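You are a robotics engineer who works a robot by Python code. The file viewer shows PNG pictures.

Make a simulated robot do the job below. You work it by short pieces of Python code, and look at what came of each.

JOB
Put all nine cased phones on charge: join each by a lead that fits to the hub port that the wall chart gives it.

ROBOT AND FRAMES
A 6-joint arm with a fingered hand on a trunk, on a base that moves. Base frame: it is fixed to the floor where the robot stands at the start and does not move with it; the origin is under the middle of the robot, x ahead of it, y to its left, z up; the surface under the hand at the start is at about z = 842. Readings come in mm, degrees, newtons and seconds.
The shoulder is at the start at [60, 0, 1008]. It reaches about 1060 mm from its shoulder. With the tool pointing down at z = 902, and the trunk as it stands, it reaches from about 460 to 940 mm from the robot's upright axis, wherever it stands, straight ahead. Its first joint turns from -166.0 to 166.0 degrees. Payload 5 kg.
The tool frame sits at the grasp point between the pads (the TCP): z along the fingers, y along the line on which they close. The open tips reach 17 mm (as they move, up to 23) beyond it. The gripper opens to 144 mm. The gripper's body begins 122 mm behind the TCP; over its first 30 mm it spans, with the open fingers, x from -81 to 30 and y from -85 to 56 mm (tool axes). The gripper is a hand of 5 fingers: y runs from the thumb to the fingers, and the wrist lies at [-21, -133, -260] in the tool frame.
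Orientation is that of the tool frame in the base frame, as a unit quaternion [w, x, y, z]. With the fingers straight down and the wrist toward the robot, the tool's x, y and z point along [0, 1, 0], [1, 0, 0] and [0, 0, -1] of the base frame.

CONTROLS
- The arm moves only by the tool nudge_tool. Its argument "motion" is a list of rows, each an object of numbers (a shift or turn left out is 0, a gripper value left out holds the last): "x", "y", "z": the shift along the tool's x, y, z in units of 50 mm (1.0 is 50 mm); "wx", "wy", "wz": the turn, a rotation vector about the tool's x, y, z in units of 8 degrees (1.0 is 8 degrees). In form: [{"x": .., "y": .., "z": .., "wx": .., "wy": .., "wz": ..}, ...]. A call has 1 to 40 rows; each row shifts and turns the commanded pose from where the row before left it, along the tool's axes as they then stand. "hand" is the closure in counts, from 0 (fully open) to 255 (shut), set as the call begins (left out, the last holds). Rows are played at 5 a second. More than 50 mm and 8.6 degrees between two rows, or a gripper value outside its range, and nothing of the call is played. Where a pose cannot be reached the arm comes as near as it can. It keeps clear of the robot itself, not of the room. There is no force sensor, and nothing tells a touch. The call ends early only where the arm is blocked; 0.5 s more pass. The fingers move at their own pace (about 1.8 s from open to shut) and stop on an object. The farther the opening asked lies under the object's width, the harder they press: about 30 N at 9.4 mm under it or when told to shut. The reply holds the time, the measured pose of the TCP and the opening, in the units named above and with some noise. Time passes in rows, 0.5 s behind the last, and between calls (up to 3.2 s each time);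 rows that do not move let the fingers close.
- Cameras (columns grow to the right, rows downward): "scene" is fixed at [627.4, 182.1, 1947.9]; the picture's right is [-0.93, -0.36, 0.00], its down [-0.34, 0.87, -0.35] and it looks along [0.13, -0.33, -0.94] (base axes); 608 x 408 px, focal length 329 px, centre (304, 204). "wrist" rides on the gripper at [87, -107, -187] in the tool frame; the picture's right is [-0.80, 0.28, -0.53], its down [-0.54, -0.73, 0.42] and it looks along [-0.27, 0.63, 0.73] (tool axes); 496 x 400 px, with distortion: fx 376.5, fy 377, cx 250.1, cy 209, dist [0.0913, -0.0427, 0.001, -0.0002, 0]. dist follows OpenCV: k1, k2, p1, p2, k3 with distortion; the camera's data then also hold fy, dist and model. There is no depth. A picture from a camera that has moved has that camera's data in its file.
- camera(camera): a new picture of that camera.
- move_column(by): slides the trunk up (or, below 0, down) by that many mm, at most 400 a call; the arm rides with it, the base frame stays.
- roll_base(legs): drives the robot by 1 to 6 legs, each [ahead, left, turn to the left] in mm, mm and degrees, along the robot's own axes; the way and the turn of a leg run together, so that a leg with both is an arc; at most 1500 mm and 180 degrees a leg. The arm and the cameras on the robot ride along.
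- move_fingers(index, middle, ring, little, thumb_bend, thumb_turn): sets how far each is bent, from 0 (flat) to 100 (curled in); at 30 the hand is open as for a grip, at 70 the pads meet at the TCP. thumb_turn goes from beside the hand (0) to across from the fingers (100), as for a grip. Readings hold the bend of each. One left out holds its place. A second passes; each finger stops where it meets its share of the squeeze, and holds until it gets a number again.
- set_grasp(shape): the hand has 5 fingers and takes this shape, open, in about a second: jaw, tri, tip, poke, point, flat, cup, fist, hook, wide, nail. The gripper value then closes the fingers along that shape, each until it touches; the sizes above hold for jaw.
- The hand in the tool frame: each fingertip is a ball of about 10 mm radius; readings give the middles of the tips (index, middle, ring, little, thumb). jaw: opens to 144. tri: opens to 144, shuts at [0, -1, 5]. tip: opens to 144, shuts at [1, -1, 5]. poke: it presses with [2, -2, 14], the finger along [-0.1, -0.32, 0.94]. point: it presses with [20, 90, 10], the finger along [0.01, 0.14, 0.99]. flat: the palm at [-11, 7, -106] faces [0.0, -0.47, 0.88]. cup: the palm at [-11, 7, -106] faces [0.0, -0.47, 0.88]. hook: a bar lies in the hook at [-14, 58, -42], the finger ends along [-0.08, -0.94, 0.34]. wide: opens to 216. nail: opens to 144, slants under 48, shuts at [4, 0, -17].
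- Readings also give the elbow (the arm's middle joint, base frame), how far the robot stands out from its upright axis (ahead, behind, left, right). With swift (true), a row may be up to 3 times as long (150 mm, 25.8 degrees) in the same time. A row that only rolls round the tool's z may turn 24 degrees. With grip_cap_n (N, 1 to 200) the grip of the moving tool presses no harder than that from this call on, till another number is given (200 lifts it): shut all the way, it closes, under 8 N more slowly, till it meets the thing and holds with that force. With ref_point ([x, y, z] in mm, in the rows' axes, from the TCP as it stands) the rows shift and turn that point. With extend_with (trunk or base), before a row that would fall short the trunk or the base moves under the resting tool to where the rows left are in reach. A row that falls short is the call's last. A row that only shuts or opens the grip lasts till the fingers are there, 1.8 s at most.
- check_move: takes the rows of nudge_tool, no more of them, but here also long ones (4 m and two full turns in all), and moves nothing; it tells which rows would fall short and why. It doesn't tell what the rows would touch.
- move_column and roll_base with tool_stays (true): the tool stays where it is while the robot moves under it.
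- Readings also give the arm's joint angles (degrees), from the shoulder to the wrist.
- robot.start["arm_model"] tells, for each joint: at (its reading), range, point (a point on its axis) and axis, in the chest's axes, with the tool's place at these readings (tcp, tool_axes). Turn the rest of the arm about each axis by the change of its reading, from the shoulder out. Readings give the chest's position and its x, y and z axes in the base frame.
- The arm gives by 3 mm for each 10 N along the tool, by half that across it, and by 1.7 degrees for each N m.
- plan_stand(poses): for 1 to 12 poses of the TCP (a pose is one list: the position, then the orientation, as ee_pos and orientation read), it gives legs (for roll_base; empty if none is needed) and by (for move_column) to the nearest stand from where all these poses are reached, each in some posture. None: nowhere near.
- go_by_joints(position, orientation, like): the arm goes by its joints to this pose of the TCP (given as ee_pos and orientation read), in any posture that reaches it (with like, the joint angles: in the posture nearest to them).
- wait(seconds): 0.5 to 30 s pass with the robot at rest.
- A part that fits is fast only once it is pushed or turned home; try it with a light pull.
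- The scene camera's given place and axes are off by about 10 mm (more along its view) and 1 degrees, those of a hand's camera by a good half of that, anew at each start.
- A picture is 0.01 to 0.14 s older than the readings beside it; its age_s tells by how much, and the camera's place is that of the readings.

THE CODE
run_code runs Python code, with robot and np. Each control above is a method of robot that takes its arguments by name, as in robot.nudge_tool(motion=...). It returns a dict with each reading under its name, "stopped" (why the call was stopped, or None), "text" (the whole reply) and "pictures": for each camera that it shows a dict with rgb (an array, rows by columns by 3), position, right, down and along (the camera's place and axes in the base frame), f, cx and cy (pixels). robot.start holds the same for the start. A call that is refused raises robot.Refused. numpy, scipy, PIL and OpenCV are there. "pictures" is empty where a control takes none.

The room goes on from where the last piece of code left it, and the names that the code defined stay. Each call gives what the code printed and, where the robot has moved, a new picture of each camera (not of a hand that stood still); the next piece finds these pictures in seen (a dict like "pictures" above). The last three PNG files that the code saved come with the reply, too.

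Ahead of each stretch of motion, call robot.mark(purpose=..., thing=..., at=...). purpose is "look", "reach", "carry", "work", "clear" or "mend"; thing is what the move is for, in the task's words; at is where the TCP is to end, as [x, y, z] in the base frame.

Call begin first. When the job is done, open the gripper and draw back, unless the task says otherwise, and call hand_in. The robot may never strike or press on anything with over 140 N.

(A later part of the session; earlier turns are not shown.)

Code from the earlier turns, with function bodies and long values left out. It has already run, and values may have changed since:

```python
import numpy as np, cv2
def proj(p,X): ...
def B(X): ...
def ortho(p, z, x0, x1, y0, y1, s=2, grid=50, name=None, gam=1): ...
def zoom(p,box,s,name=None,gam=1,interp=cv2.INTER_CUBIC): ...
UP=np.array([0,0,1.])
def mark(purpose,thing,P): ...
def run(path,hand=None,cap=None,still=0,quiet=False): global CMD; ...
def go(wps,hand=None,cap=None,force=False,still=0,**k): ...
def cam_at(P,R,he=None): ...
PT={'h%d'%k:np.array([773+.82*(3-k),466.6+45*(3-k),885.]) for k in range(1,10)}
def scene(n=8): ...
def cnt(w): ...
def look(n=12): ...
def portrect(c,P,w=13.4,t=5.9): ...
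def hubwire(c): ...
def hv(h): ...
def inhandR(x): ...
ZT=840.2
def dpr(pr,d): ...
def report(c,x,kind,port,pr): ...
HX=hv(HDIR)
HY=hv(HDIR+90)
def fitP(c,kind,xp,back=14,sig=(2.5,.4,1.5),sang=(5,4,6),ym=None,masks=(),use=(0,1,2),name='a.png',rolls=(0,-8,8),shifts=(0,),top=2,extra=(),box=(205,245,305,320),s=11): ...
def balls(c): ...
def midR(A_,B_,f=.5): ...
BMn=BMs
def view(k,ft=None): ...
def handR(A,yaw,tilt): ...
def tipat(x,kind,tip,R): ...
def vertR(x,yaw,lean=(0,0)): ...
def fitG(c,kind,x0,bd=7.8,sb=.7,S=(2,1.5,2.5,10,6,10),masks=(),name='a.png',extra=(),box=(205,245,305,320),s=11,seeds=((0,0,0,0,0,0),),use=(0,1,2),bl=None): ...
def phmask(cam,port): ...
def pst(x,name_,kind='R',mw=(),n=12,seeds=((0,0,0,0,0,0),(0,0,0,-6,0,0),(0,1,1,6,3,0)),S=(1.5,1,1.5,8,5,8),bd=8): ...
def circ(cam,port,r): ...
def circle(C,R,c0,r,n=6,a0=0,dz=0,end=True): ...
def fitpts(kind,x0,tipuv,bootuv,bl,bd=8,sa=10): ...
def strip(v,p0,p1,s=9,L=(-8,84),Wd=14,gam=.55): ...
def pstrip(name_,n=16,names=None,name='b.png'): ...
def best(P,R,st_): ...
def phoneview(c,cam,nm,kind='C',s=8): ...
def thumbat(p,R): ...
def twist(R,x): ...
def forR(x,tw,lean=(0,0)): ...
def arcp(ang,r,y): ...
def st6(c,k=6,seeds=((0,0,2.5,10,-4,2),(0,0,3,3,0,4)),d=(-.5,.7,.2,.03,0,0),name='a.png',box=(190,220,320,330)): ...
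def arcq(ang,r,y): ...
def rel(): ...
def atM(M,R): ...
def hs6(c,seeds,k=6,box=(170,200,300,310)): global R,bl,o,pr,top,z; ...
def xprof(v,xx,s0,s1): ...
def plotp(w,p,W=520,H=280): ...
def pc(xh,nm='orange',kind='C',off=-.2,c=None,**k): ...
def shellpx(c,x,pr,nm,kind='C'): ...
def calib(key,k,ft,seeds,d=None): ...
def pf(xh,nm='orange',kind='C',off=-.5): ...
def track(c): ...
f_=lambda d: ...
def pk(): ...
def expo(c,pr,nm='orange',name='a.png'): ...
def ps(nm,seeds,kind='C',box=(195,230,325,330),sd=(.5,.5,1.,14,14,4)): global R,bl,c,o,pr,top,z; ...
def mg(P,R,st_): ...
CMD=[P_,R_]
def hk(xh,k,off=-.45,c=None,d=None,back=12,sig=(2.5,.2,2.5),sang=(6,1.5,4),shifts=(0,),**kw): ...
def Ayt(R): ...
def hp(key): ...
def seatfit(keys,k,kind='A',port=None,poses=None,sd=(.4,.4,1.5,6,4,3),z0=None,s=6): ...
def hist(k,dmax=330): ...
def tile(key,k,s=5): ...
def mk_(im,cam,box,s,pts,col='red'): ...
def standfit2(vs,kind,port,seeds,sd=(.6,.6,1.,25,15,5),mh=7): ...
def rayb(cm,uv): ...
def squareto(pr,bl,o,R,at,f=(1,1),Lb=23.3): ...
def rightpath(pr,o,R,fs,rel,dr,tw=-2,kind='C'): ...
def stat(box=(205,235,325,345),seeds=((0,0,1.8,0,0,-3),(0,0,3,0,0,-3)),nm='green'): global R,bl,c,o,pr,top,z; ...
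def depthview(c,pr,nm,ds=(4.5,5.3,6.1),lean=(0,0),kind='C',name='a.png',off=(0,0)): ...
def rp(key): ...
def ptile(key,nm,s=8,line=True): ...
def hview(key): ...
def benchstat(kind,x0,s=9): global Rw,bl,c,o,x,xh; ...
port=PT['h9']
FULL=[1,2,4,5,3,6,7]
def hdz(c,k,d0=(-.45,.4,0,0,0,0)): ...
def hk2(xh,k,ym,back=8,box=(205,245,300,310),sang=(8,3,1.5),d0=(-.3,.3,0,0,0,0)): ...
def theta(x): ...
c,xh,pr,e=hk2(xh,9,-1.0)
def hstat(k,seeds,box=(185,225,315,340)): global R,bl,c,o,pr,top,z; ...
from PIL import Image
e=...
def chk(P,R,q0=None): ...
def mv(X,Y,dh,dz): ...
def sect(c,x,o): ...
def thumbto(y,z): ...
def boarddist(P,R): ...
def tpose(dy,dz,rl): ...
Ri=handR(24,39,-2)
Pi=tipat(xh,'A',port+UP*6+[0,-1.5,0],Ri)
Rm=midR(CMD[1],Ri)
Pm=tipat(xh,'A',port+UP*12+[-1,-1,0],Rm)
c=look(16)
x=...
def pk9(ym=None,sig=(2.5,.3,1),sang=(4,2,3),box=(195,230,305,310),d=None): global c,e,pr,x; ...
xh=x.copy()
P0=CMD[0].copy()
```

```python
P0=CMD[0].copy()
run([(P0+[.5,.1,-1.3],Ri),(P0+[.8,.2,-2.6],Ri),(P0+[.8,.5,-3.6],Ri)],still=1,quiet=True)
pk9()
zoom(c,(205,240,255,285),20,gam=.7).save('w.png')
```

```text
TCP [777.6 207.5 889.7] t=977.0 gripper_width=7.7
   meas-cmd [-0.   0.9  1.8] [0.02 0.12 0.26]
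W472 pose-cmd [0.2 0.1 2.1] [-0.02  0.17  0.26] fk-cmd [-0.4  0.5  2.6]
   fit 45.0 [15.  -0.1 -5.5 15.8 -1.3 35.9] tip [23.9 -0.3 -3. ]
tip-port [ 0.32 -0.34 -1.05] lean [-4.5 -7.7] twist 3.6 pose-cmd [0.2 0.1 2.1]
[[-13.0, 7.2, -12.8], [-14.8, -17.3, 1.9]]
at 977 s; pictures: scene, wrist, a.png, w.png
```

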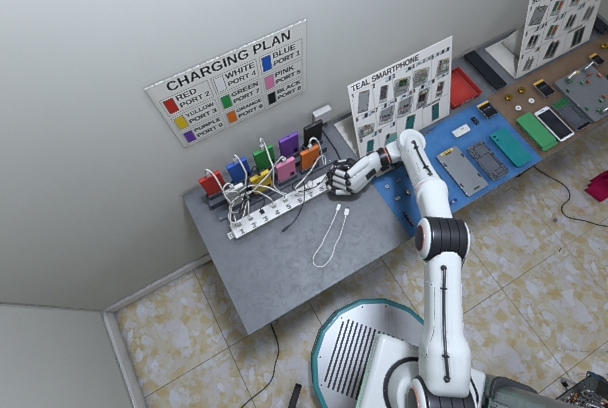

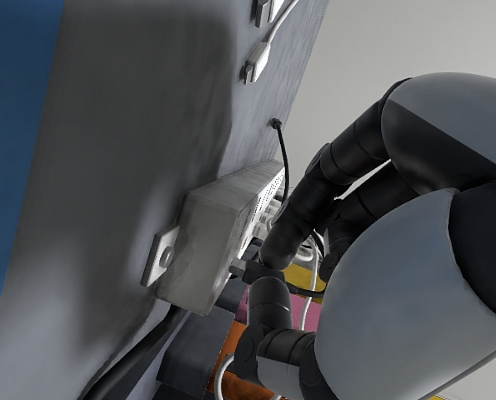

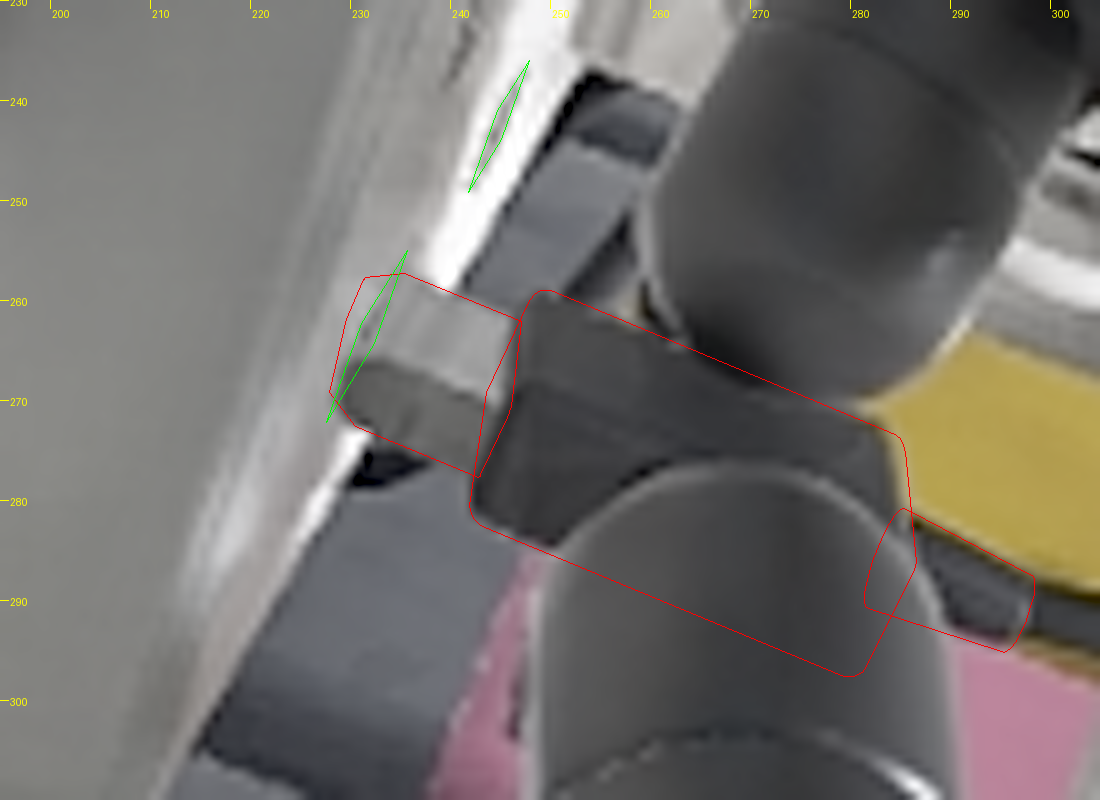

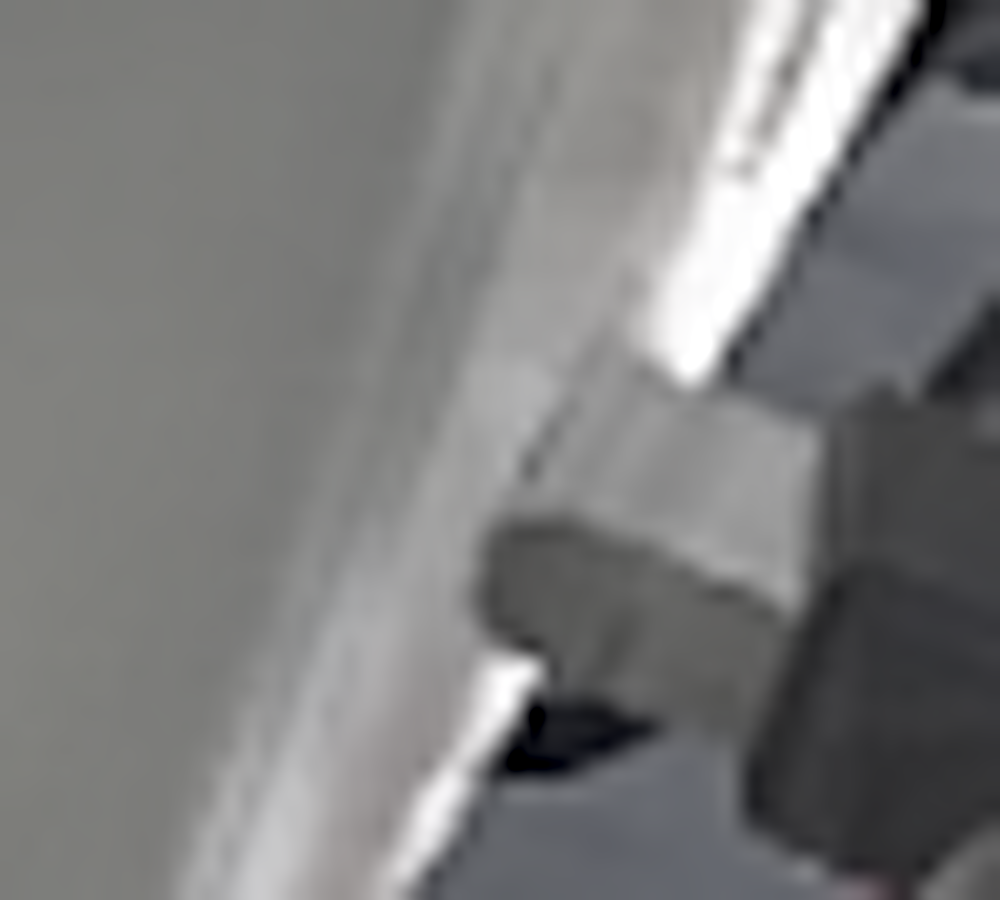

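```python
xh=x.copy(); P0=CMD[0].copy()
run([(P0+[0,.6,-1],Ri),(P0+[-.2,1,-2],Ri),(P0+[-.2,.6,-3],Ri)],still=1,quiet=True)
pk9()
zoom(c,(205,240,255,285),20,gam=.7).save('w.png')
```

```text
TCP [776.9 208.5 888.7] t=978.0 gripper_width=7.7
   meas-cmd [-0.5  1.3  3.8] [-0.1   0.02  0.3 ]
W473 pose-cmd [-0.   0.9  3.1] [-0.08  0.07  0.28] fk-cmd [1.2 0.5 4.7]
   fit 40.0 [15.1 -0.1 -6.1 15.  -2.3 38.4] tip [23.9 -0.5 -3.7]
tip-port [-0.53  0.51 -2.8 ] lean [-4.5 -9. ] twist 1.2 pose-cmd [-0.   0.9  3.1]
[[-12.9, 6.6, -12.9], [-13.6, -17.3, 2.2]]
at 978 s; pictures: scene, wrist, a.png, w.png
```

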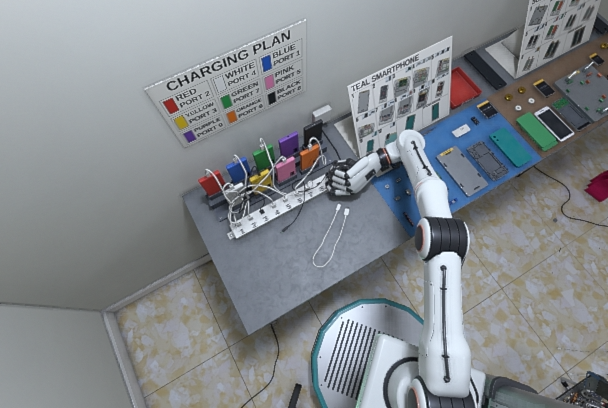

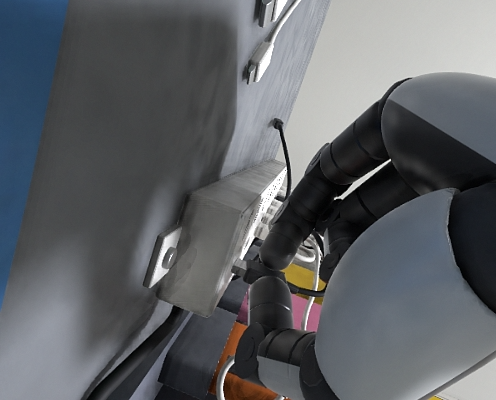

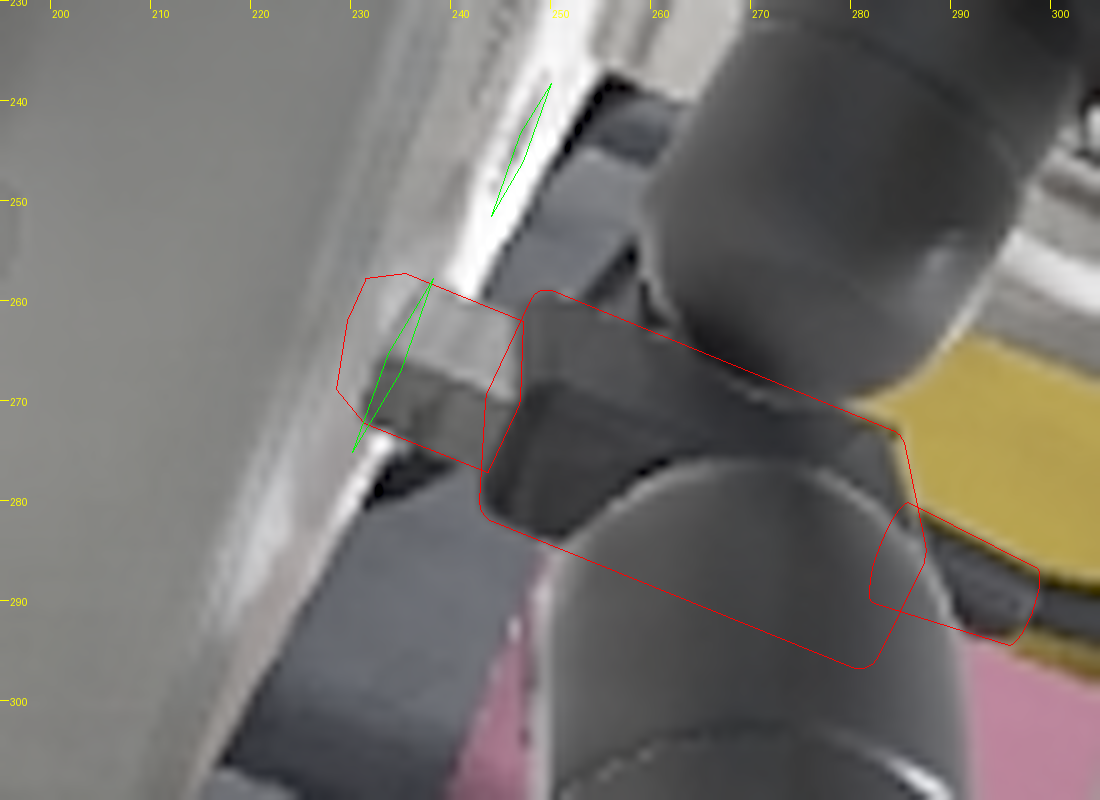

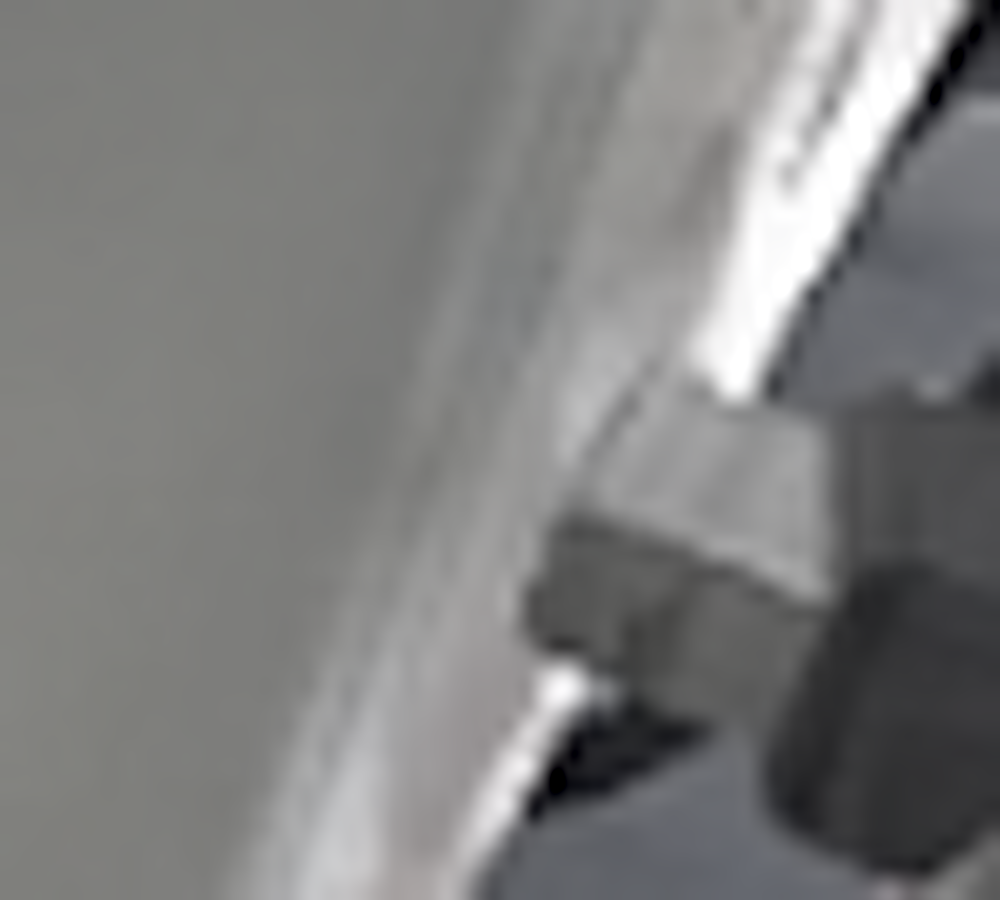

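```python
xh=x.copy(); P0=CMD[0].copy()
run([(P0+[-.5,-1.3,-.8],Ri),(P0+[-1,-2.6,-1.6],Ri),(P0+[-1.3,-3.6,-2.6],Ri),(P0+[-1.3,-3.4,-3.6],Ri)],still=1,quiet=True)
pk9(sig=(3,.8,1.5),sang=(5,4,4))
zoom(c,(205,240,265,295),16,gam=.7).save('w.png')
```

```text
TCP [778.  205.6 885.5] t=979.0 gripper_width=6.9
   meas-cmd [1.9 1.9 4.2] [-0.1   0.02  0.3 ]
W474 pose-cmd [2.  1.9 4.6] [-0.02 -0.    0.3 ] fk-cmd [2.1 1.6 5. ]
   fit 31.4 [15.1  0.2 -6.9 14.6 -1.  39.1] tip [24.   0.  -4.6]
tip-port [-0.71 -1.98 -4.74] lean [-5.5 -8.1] twist 0.5 pose-cmd [2.  1.9 4.6]
[[-12.8, 7.6, -13.5], [-15.2, -16.5, 1.8]]
at 979 s; pictures: scene, wrist, a.png, w.png
```

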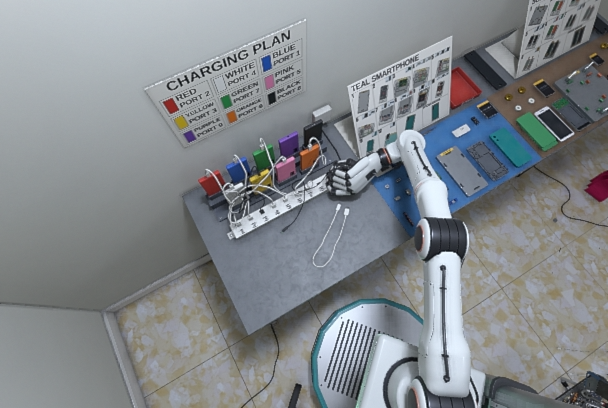

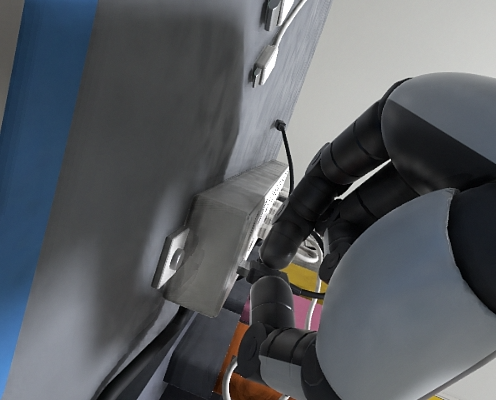

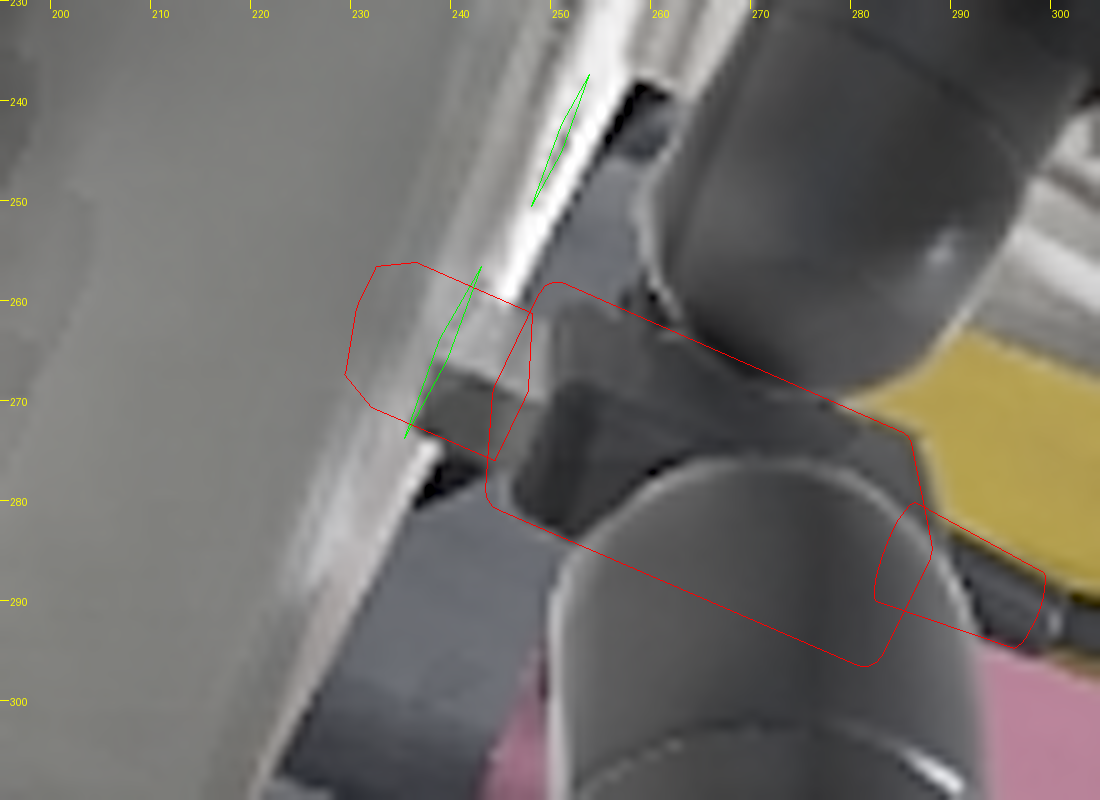

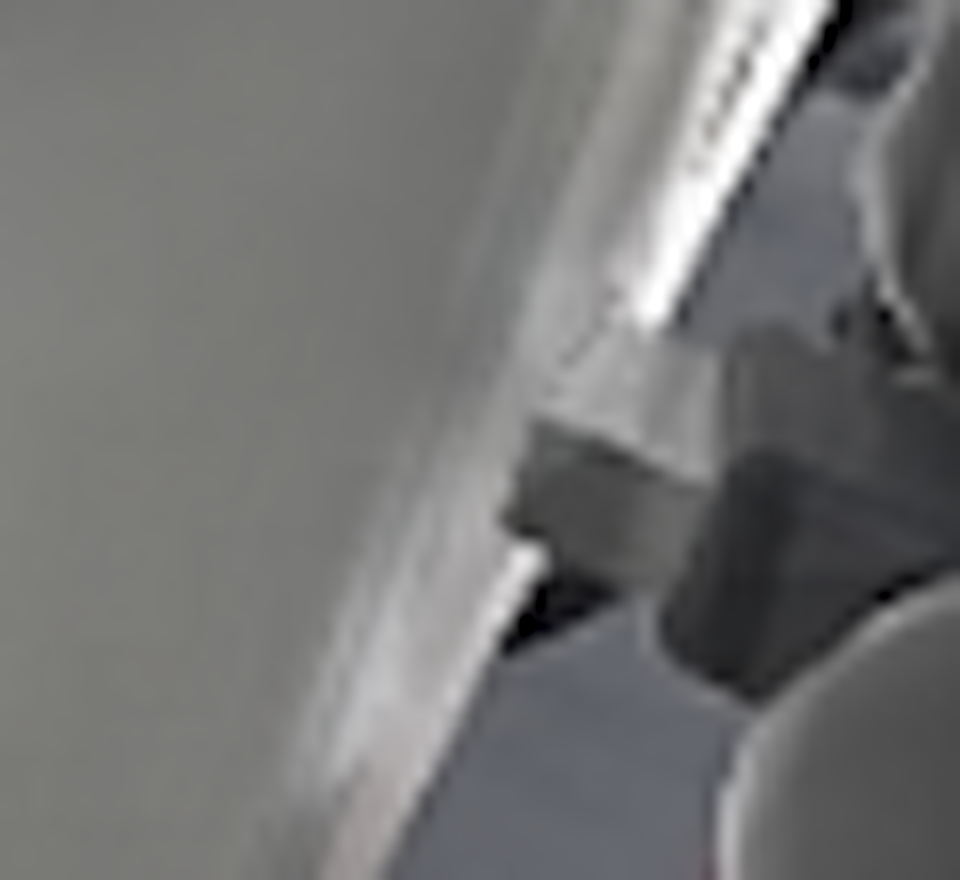

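```python
P0=CMD[0].copy()
run([(P0+[-.8,-1,-.3],Ri),(P0+[-1.6,-2,-1.2],Ri),(P0+[-1.8,-2.4,-2.2],Ri),(P0+[-1.2,-1.6,-3.2],Ri)],hand=255,cap=17,still=1,quiet=True)
xh=np.array([13.5,0,-6.5,19,0,38]); pk9(sig=(3,.8,1.5),sang=(5,4,4))
zoom(c,(215,240,275,295),16,gam=.7).save('w.png')
```

```text
TCP [776.8 204.7 883.2] t=980.2 gripper_width=7.4
   meas-cmd [1.9 2.5 5.1] [-0.05  0.06  0.2 ]
W475 pose-cmd [2.7 2.  5.3] [0.03 0.   0.21] fk-cmd [2.9 2.1 5.9]
   fit 43.2 [11.1  0.6 -7.2 16.7 -0.5 39.4] tip [19.9  0.5 -4.5]
tip-port [-0.28 -1.97 -3.46] lean [-4.1 -6.4] twist -0.1 pose-cmd [2.7 2.  5.3]
[[-8.1, 7.8, -14.1], [-12.0, -16.7, 1.8]]
at 980 s; pictures: scene, wrist, a.png, w.png
```

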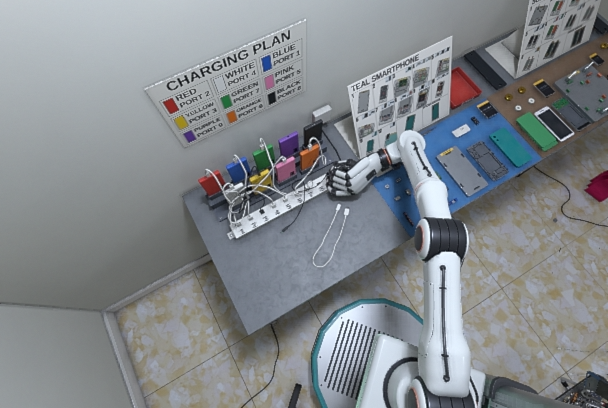

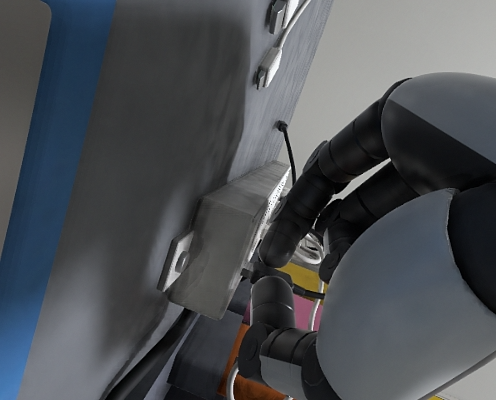

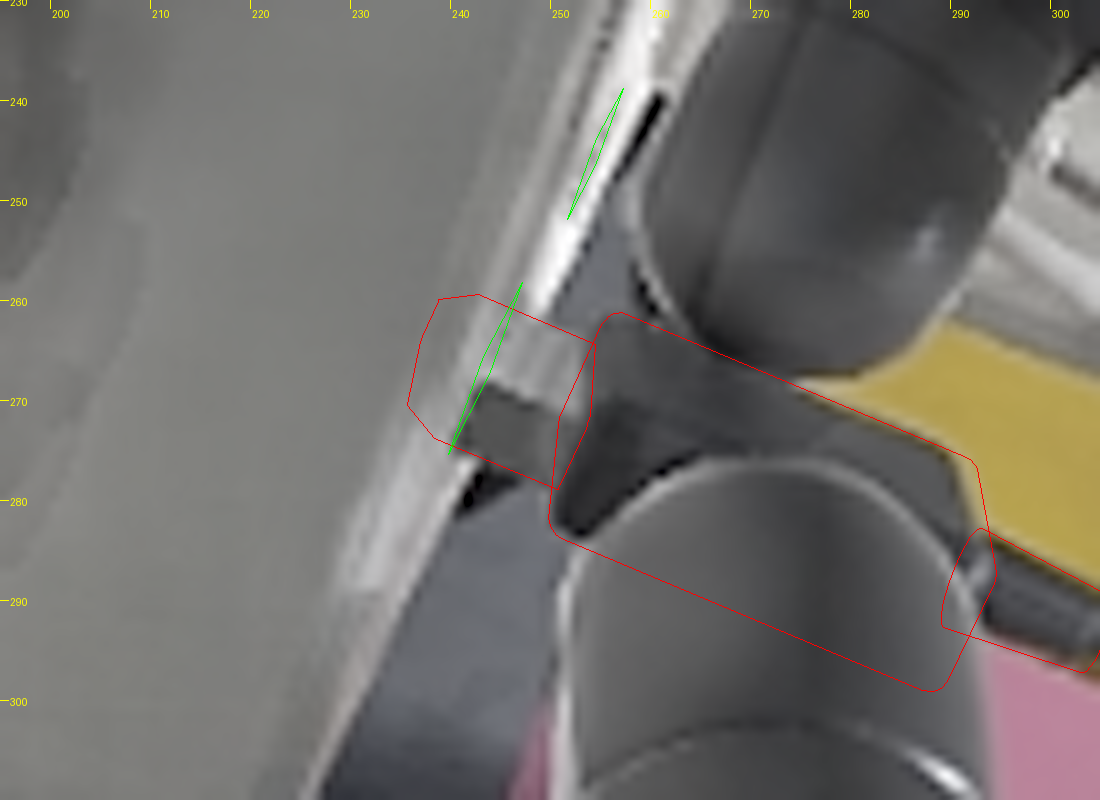

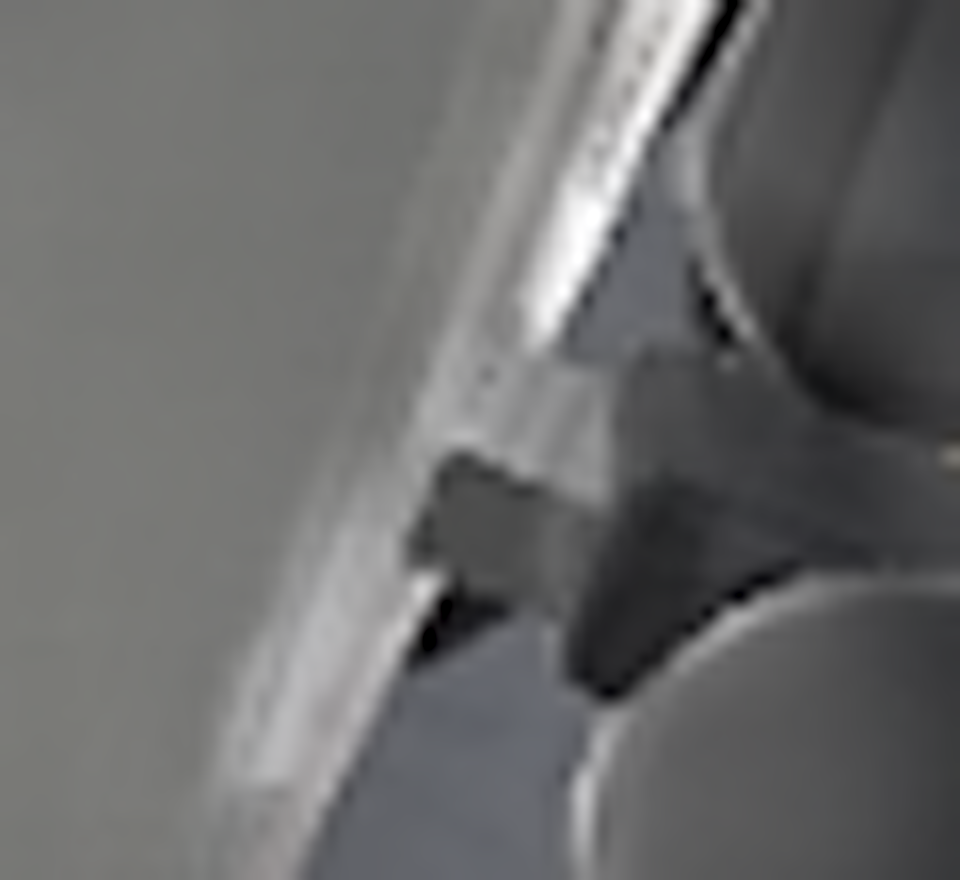

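```python
Image.fromarray(np.clip(255*(c['f32']/255)**.6,0,255).astype(np.uint8)).resize((1240,1000),Image.BICUBIC).save('b.png')
s=scene(); ortho(s,ZT+90,700,900,130,380,s=4,grid=50,name='s.png',gam=.6)
zoom(view('W469'),(220,220,340,350),8,gam=.55).save('w.png')
bl=balls(c)@pr[1].T+pr[0]; print(bl-port)
```

```text
[[-12.94   8.03  13.8 ]
 [  2.73 -16.21  19.32]]
at 980 s; pictures: b.png, s.png, w.png
```

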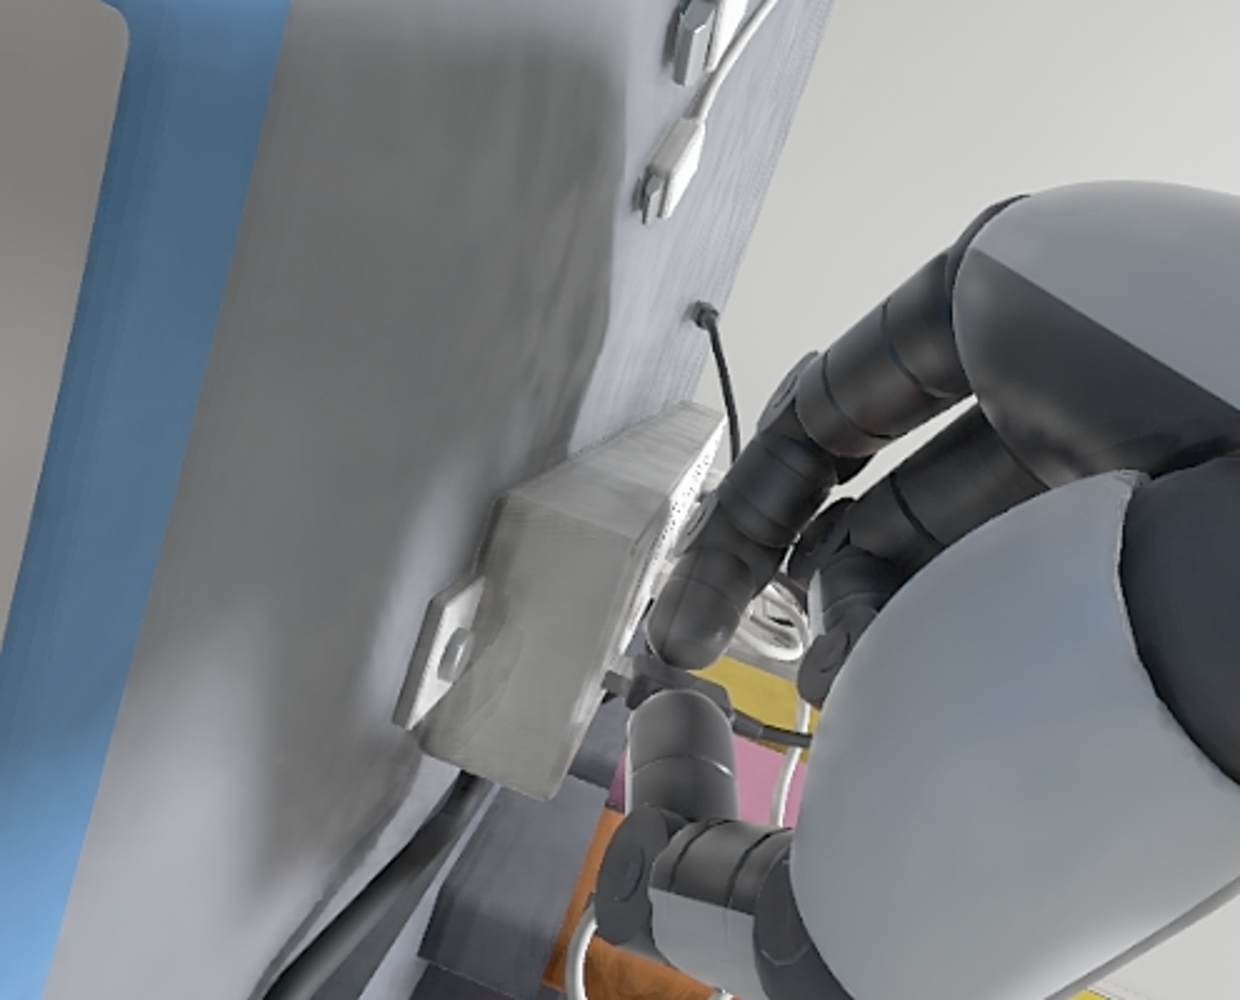

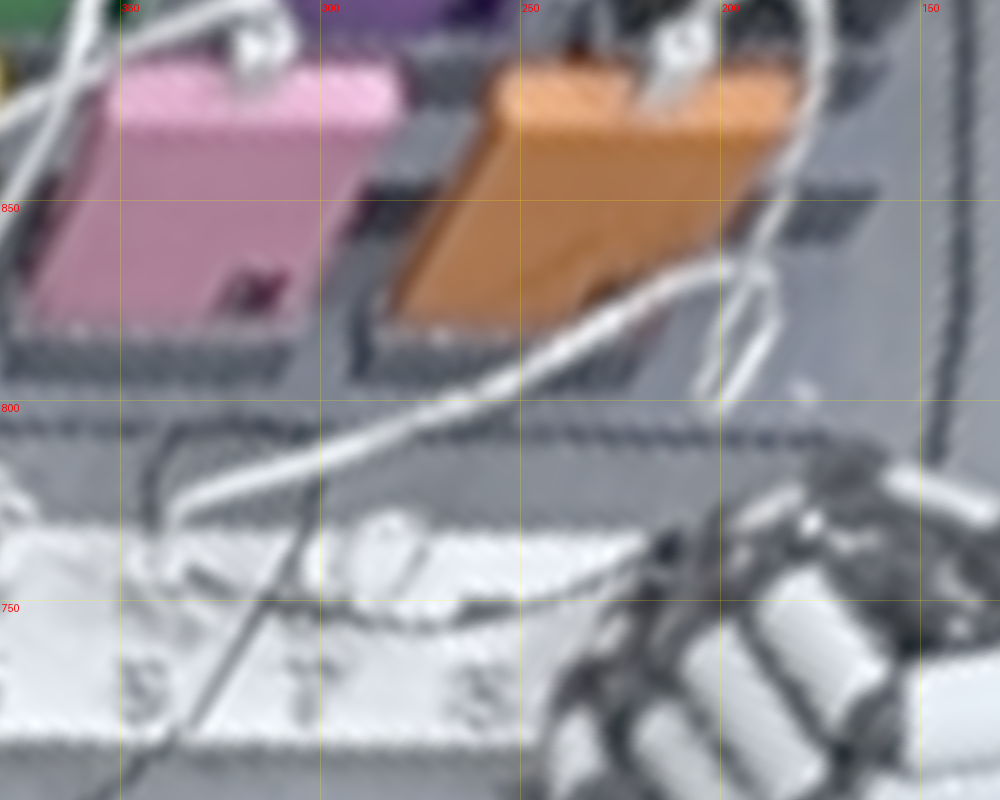

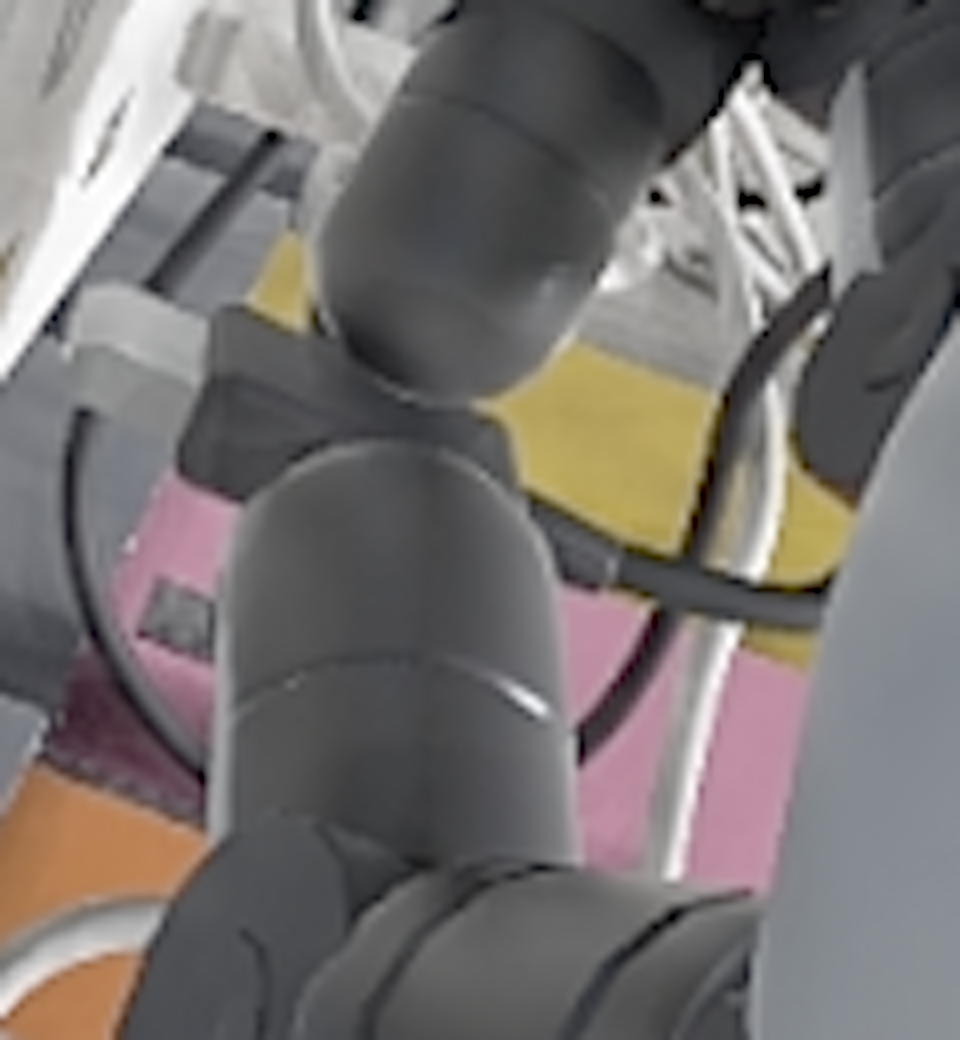

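```python
P0=CMD[0].copy()
run([(P0+[1,1,3],Ri)],hand=cnt(19),cap=13,still=1,quiet=True)
fw=hv(36); Rs=handR(42,35,0)
M0=CMD[0]+CMD[1]@BMn
M1=port+[1.2,1.2,37]-fw*8
go([atM((M0+M1)/2-fw*1.5,midR(Ri,Rs,.4)),atM(M1,Rs)],v=7,w=6,still=1)
FULL
hstat(9,((0,0,3.5,3,3,0),(0,0,3.5,6,0,0)),box=(185,215,315,335))
```

```text
TCP [775.1 204.3 881.6] t=981.0 gripper_width=12.1
   meas-cmd [-0.8  1.2  0.5] [0.07 0.16 0.17]
  sim: rows 6 err 0.0 jump 4 margin 45 q5 109..116 clear 17 ('cam', 'table') q [  70.   66.    0.   54.  -93. -109.   28.]
TCP [775.6 205.  900.4] t=982.8 stopped=None gripper_width=19.3 bend=[72.0, 93.0, 95.0, 96.0, 50.0, 100.0] joint angles=[70.2, 65.5, 0.0, 53.7, -92.7, -109.7, 28.6]
   meas-cmd [1.1 0.3 1.5] [-0.12  0.29  0.16]
W476 pose-cmd [1.8 0.7 1.6] [-0.1   0.31  0.2 ] fk-cmd [2.1 1.6 3.6]
[(52.5, [0.2, -0.2, 4.0, 3.5, 6.2, -2.8]), (51.8, [0.2, -0.0, 3.2, 0.8, 0.6, -3.7])]
top [ 2.2  3.3 28.2] mid [-4.2 -2.1 39.2] lag [1.3 0.5 2.2] [[-9.9, 9.9, -18.4], [-9.8, -23.9, 5.2]] [42. 35. -0.]
at 983 s; pictures: scene, wrist, a.png
```

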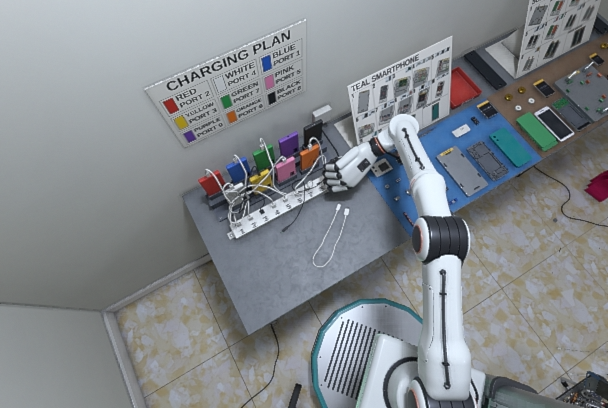

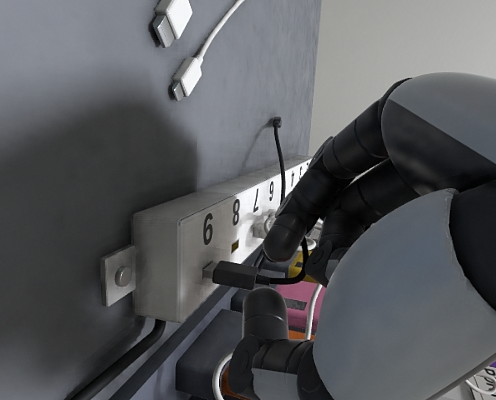

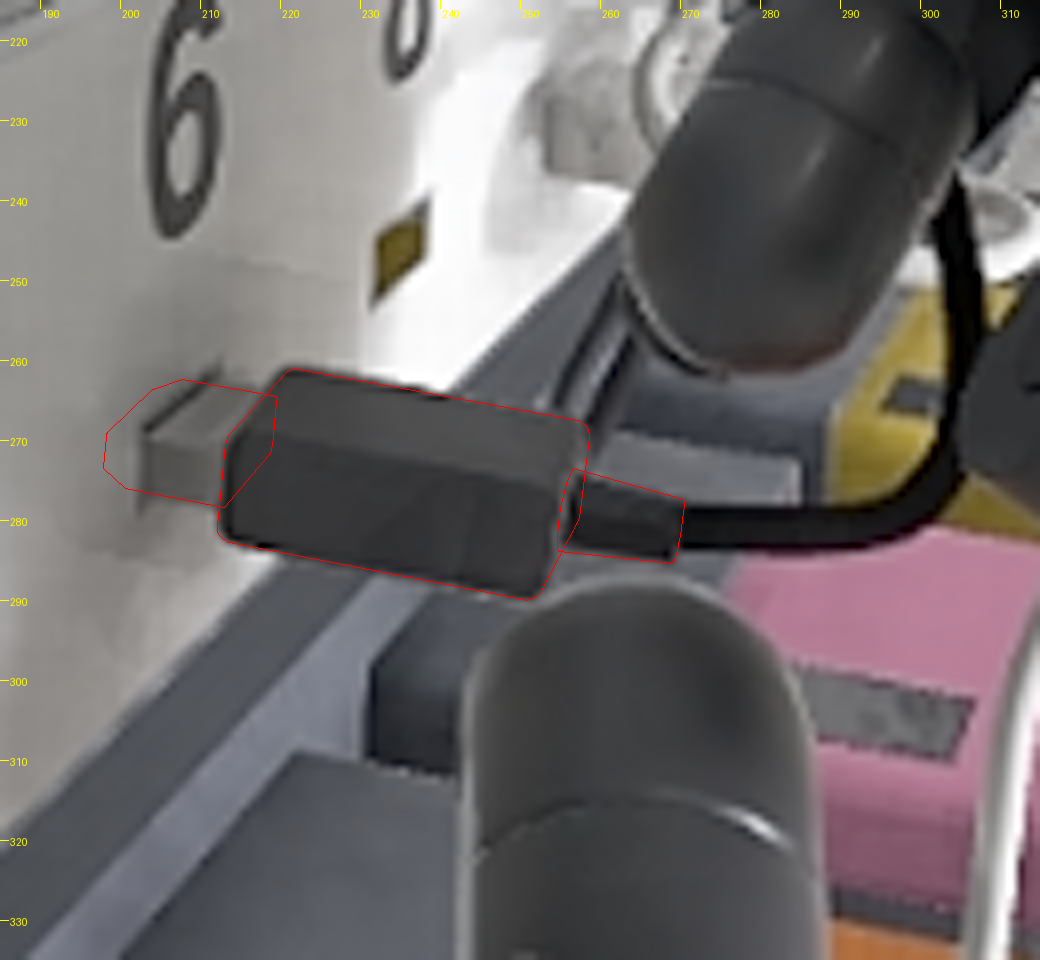

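```python
Rs=handR(41,32,0); M=CMD[0]+CMD[1]@BMn
go([atM(M+[5.2,3.4,-4.2],Rs)],hand=cnt(17),v=3,w=3,still=1)
hstat(9,((0,0,4,3.5,6,-2),(0,0,3.3,1,1,-2),(0,0,3.5,8,8,0)),box=(185,215,315,335))
```

```text
sim: rows 5 err 0.0 jump 2 margin 53 q5 105..109 clear 37 ('knuckle', 'hub') q [  70.   64.    0.   58.  -93. -105.   25.]
TCP [780.3 208.  896.1] t=984.0 stopped=None gripper_width=15.9 bend=[73.0, 93.0, 95.0, 96.0, 51.0, 100.0] joint angles=[70.2, 64.3, 0.0, 57.2, -92.7, -105.1, 25.2]
   meas-cmd [0.  0.5 1.1] [-0.13  0.2   0.34]
W477 pose-cmd [0.7 0.8 1.5] [-0.17  0.18  0.39] fk-cmd [1.7 1.4 2.7]
[(64.8, [0.3, -0.1, 4.2, 4.1, 8.1, -1.0]), (64.0, [0.3, -0.1, 4.2, 4.0, 8.0, -1.0]), (63.8, [0.3, -0.1, 4.2, 4.0, 7.9, -1.0])]
top [ 2.6  4.5 27.9] mid [-0.1  0.5 34.7] lag [0.8 0.2 1.6] [[-6.8, 10.7, -13.5], [-5.2, -20.7, 7.5]] [41. 32. -0.]
at 984 s; pictures: scene, wrist, a.png
```

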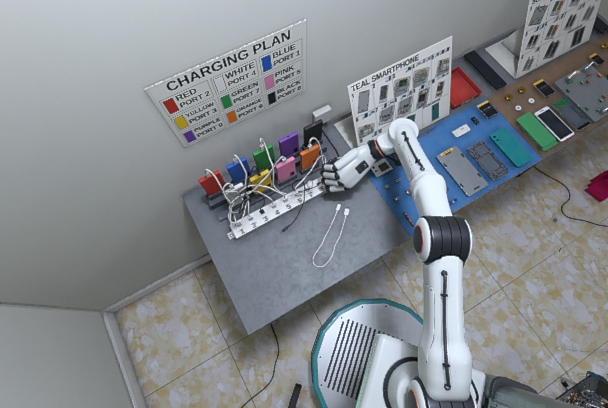

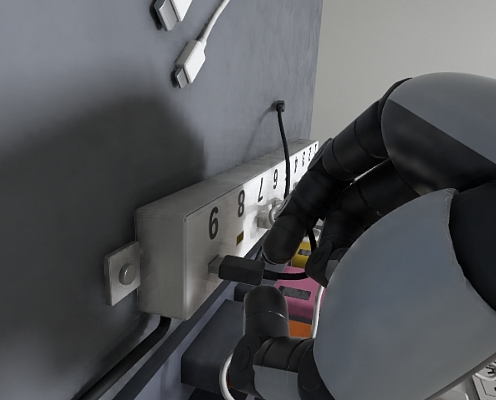

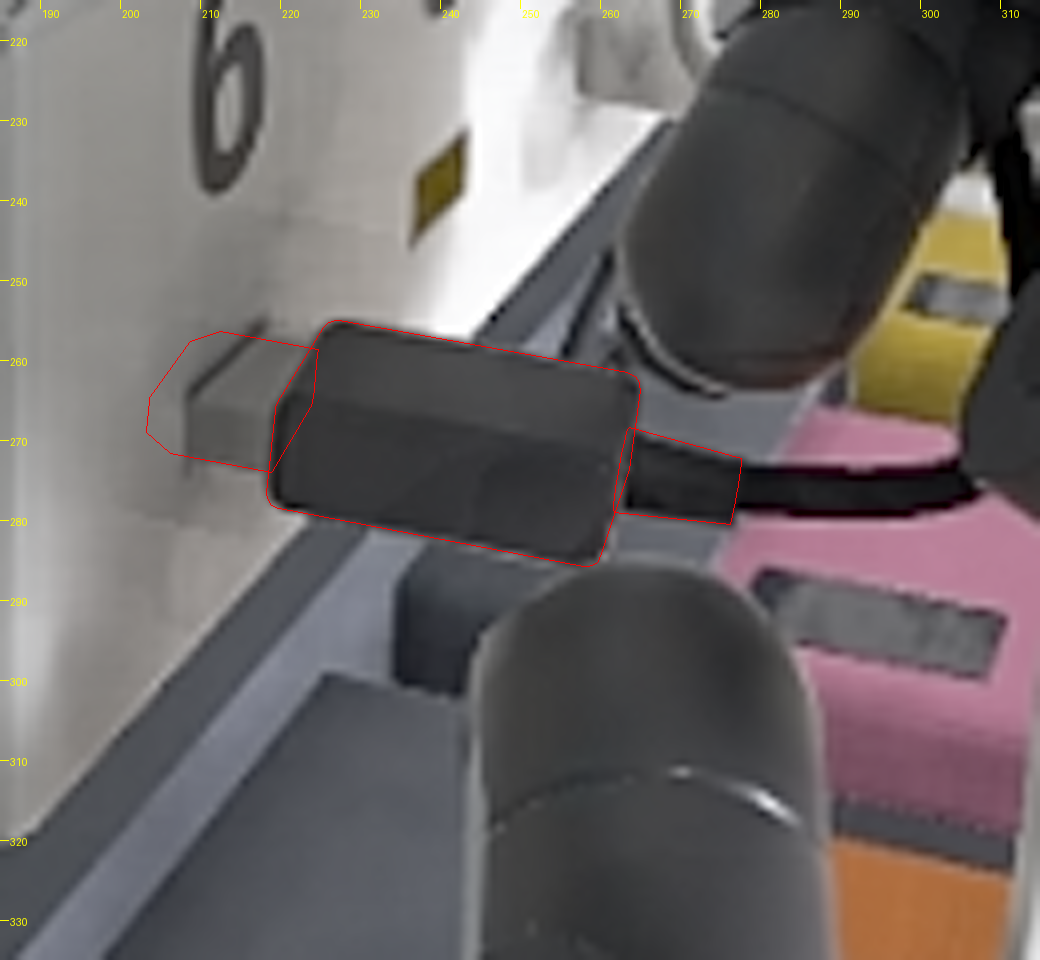

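```python
P0=CMD[0].copy()
run([(P0+[1.2,1.8,.2],Rs),(P0+[2.2,3.5,.3],Rs)],quiet=True)
run([(CMD[0],Rs)],hand=255,cap=13,still=1)
hstat(9,((0,0,4,4,8,-1),(0,0,4.5,2,4,-1),(0,0,3.5,8,8,0)),box=(185,215,315,335))
```

```text
TCP [783.9 210.7 897. ] t=984.7 gripper_width=15.9
   meas-cmd [ 1.4 -0.3  1.7] [-0.25  0.3   0.45]
TCP [782.2 211.9 899.3] t=986.0 stopped=None gripper_width=5.9 bend=[74.0, 96.0, 98.0, 99.0, 54.0, 100.0] joint angles=[69.9, 64.1, 0.0, 57.2, -92.7, -104.9, 25.4]
   meas-cmd [-0.3  0.9  4. ] [-0.3   0.08  0.25]
W478 pose-cmd [0.4 0.5 4.1] [-0.27  0.08  0.34] fk-cmd [1.7 0.7 4.6]
[(43.0, [0.4, -0.2, 4.0, 2.3, 7.2, -1.0]), (43.0, [0.4, -0.2, 3.9, 2.1, 7.0, -1.1]), (42.4, [0.4, -0.3, 4.3, 3.0, 8.9, -0.7])]
top [ 1.7  3.9 28.2] mid [ 1.8  3.  37.4] lag [ 0.4 -0.8  4. ] [[-8.4, 8.5, -6.3], [-9.6, -12.5, 6.0]] [41. 32. -0.]
at 986 s; pictures: scene, wrist, a.png
```

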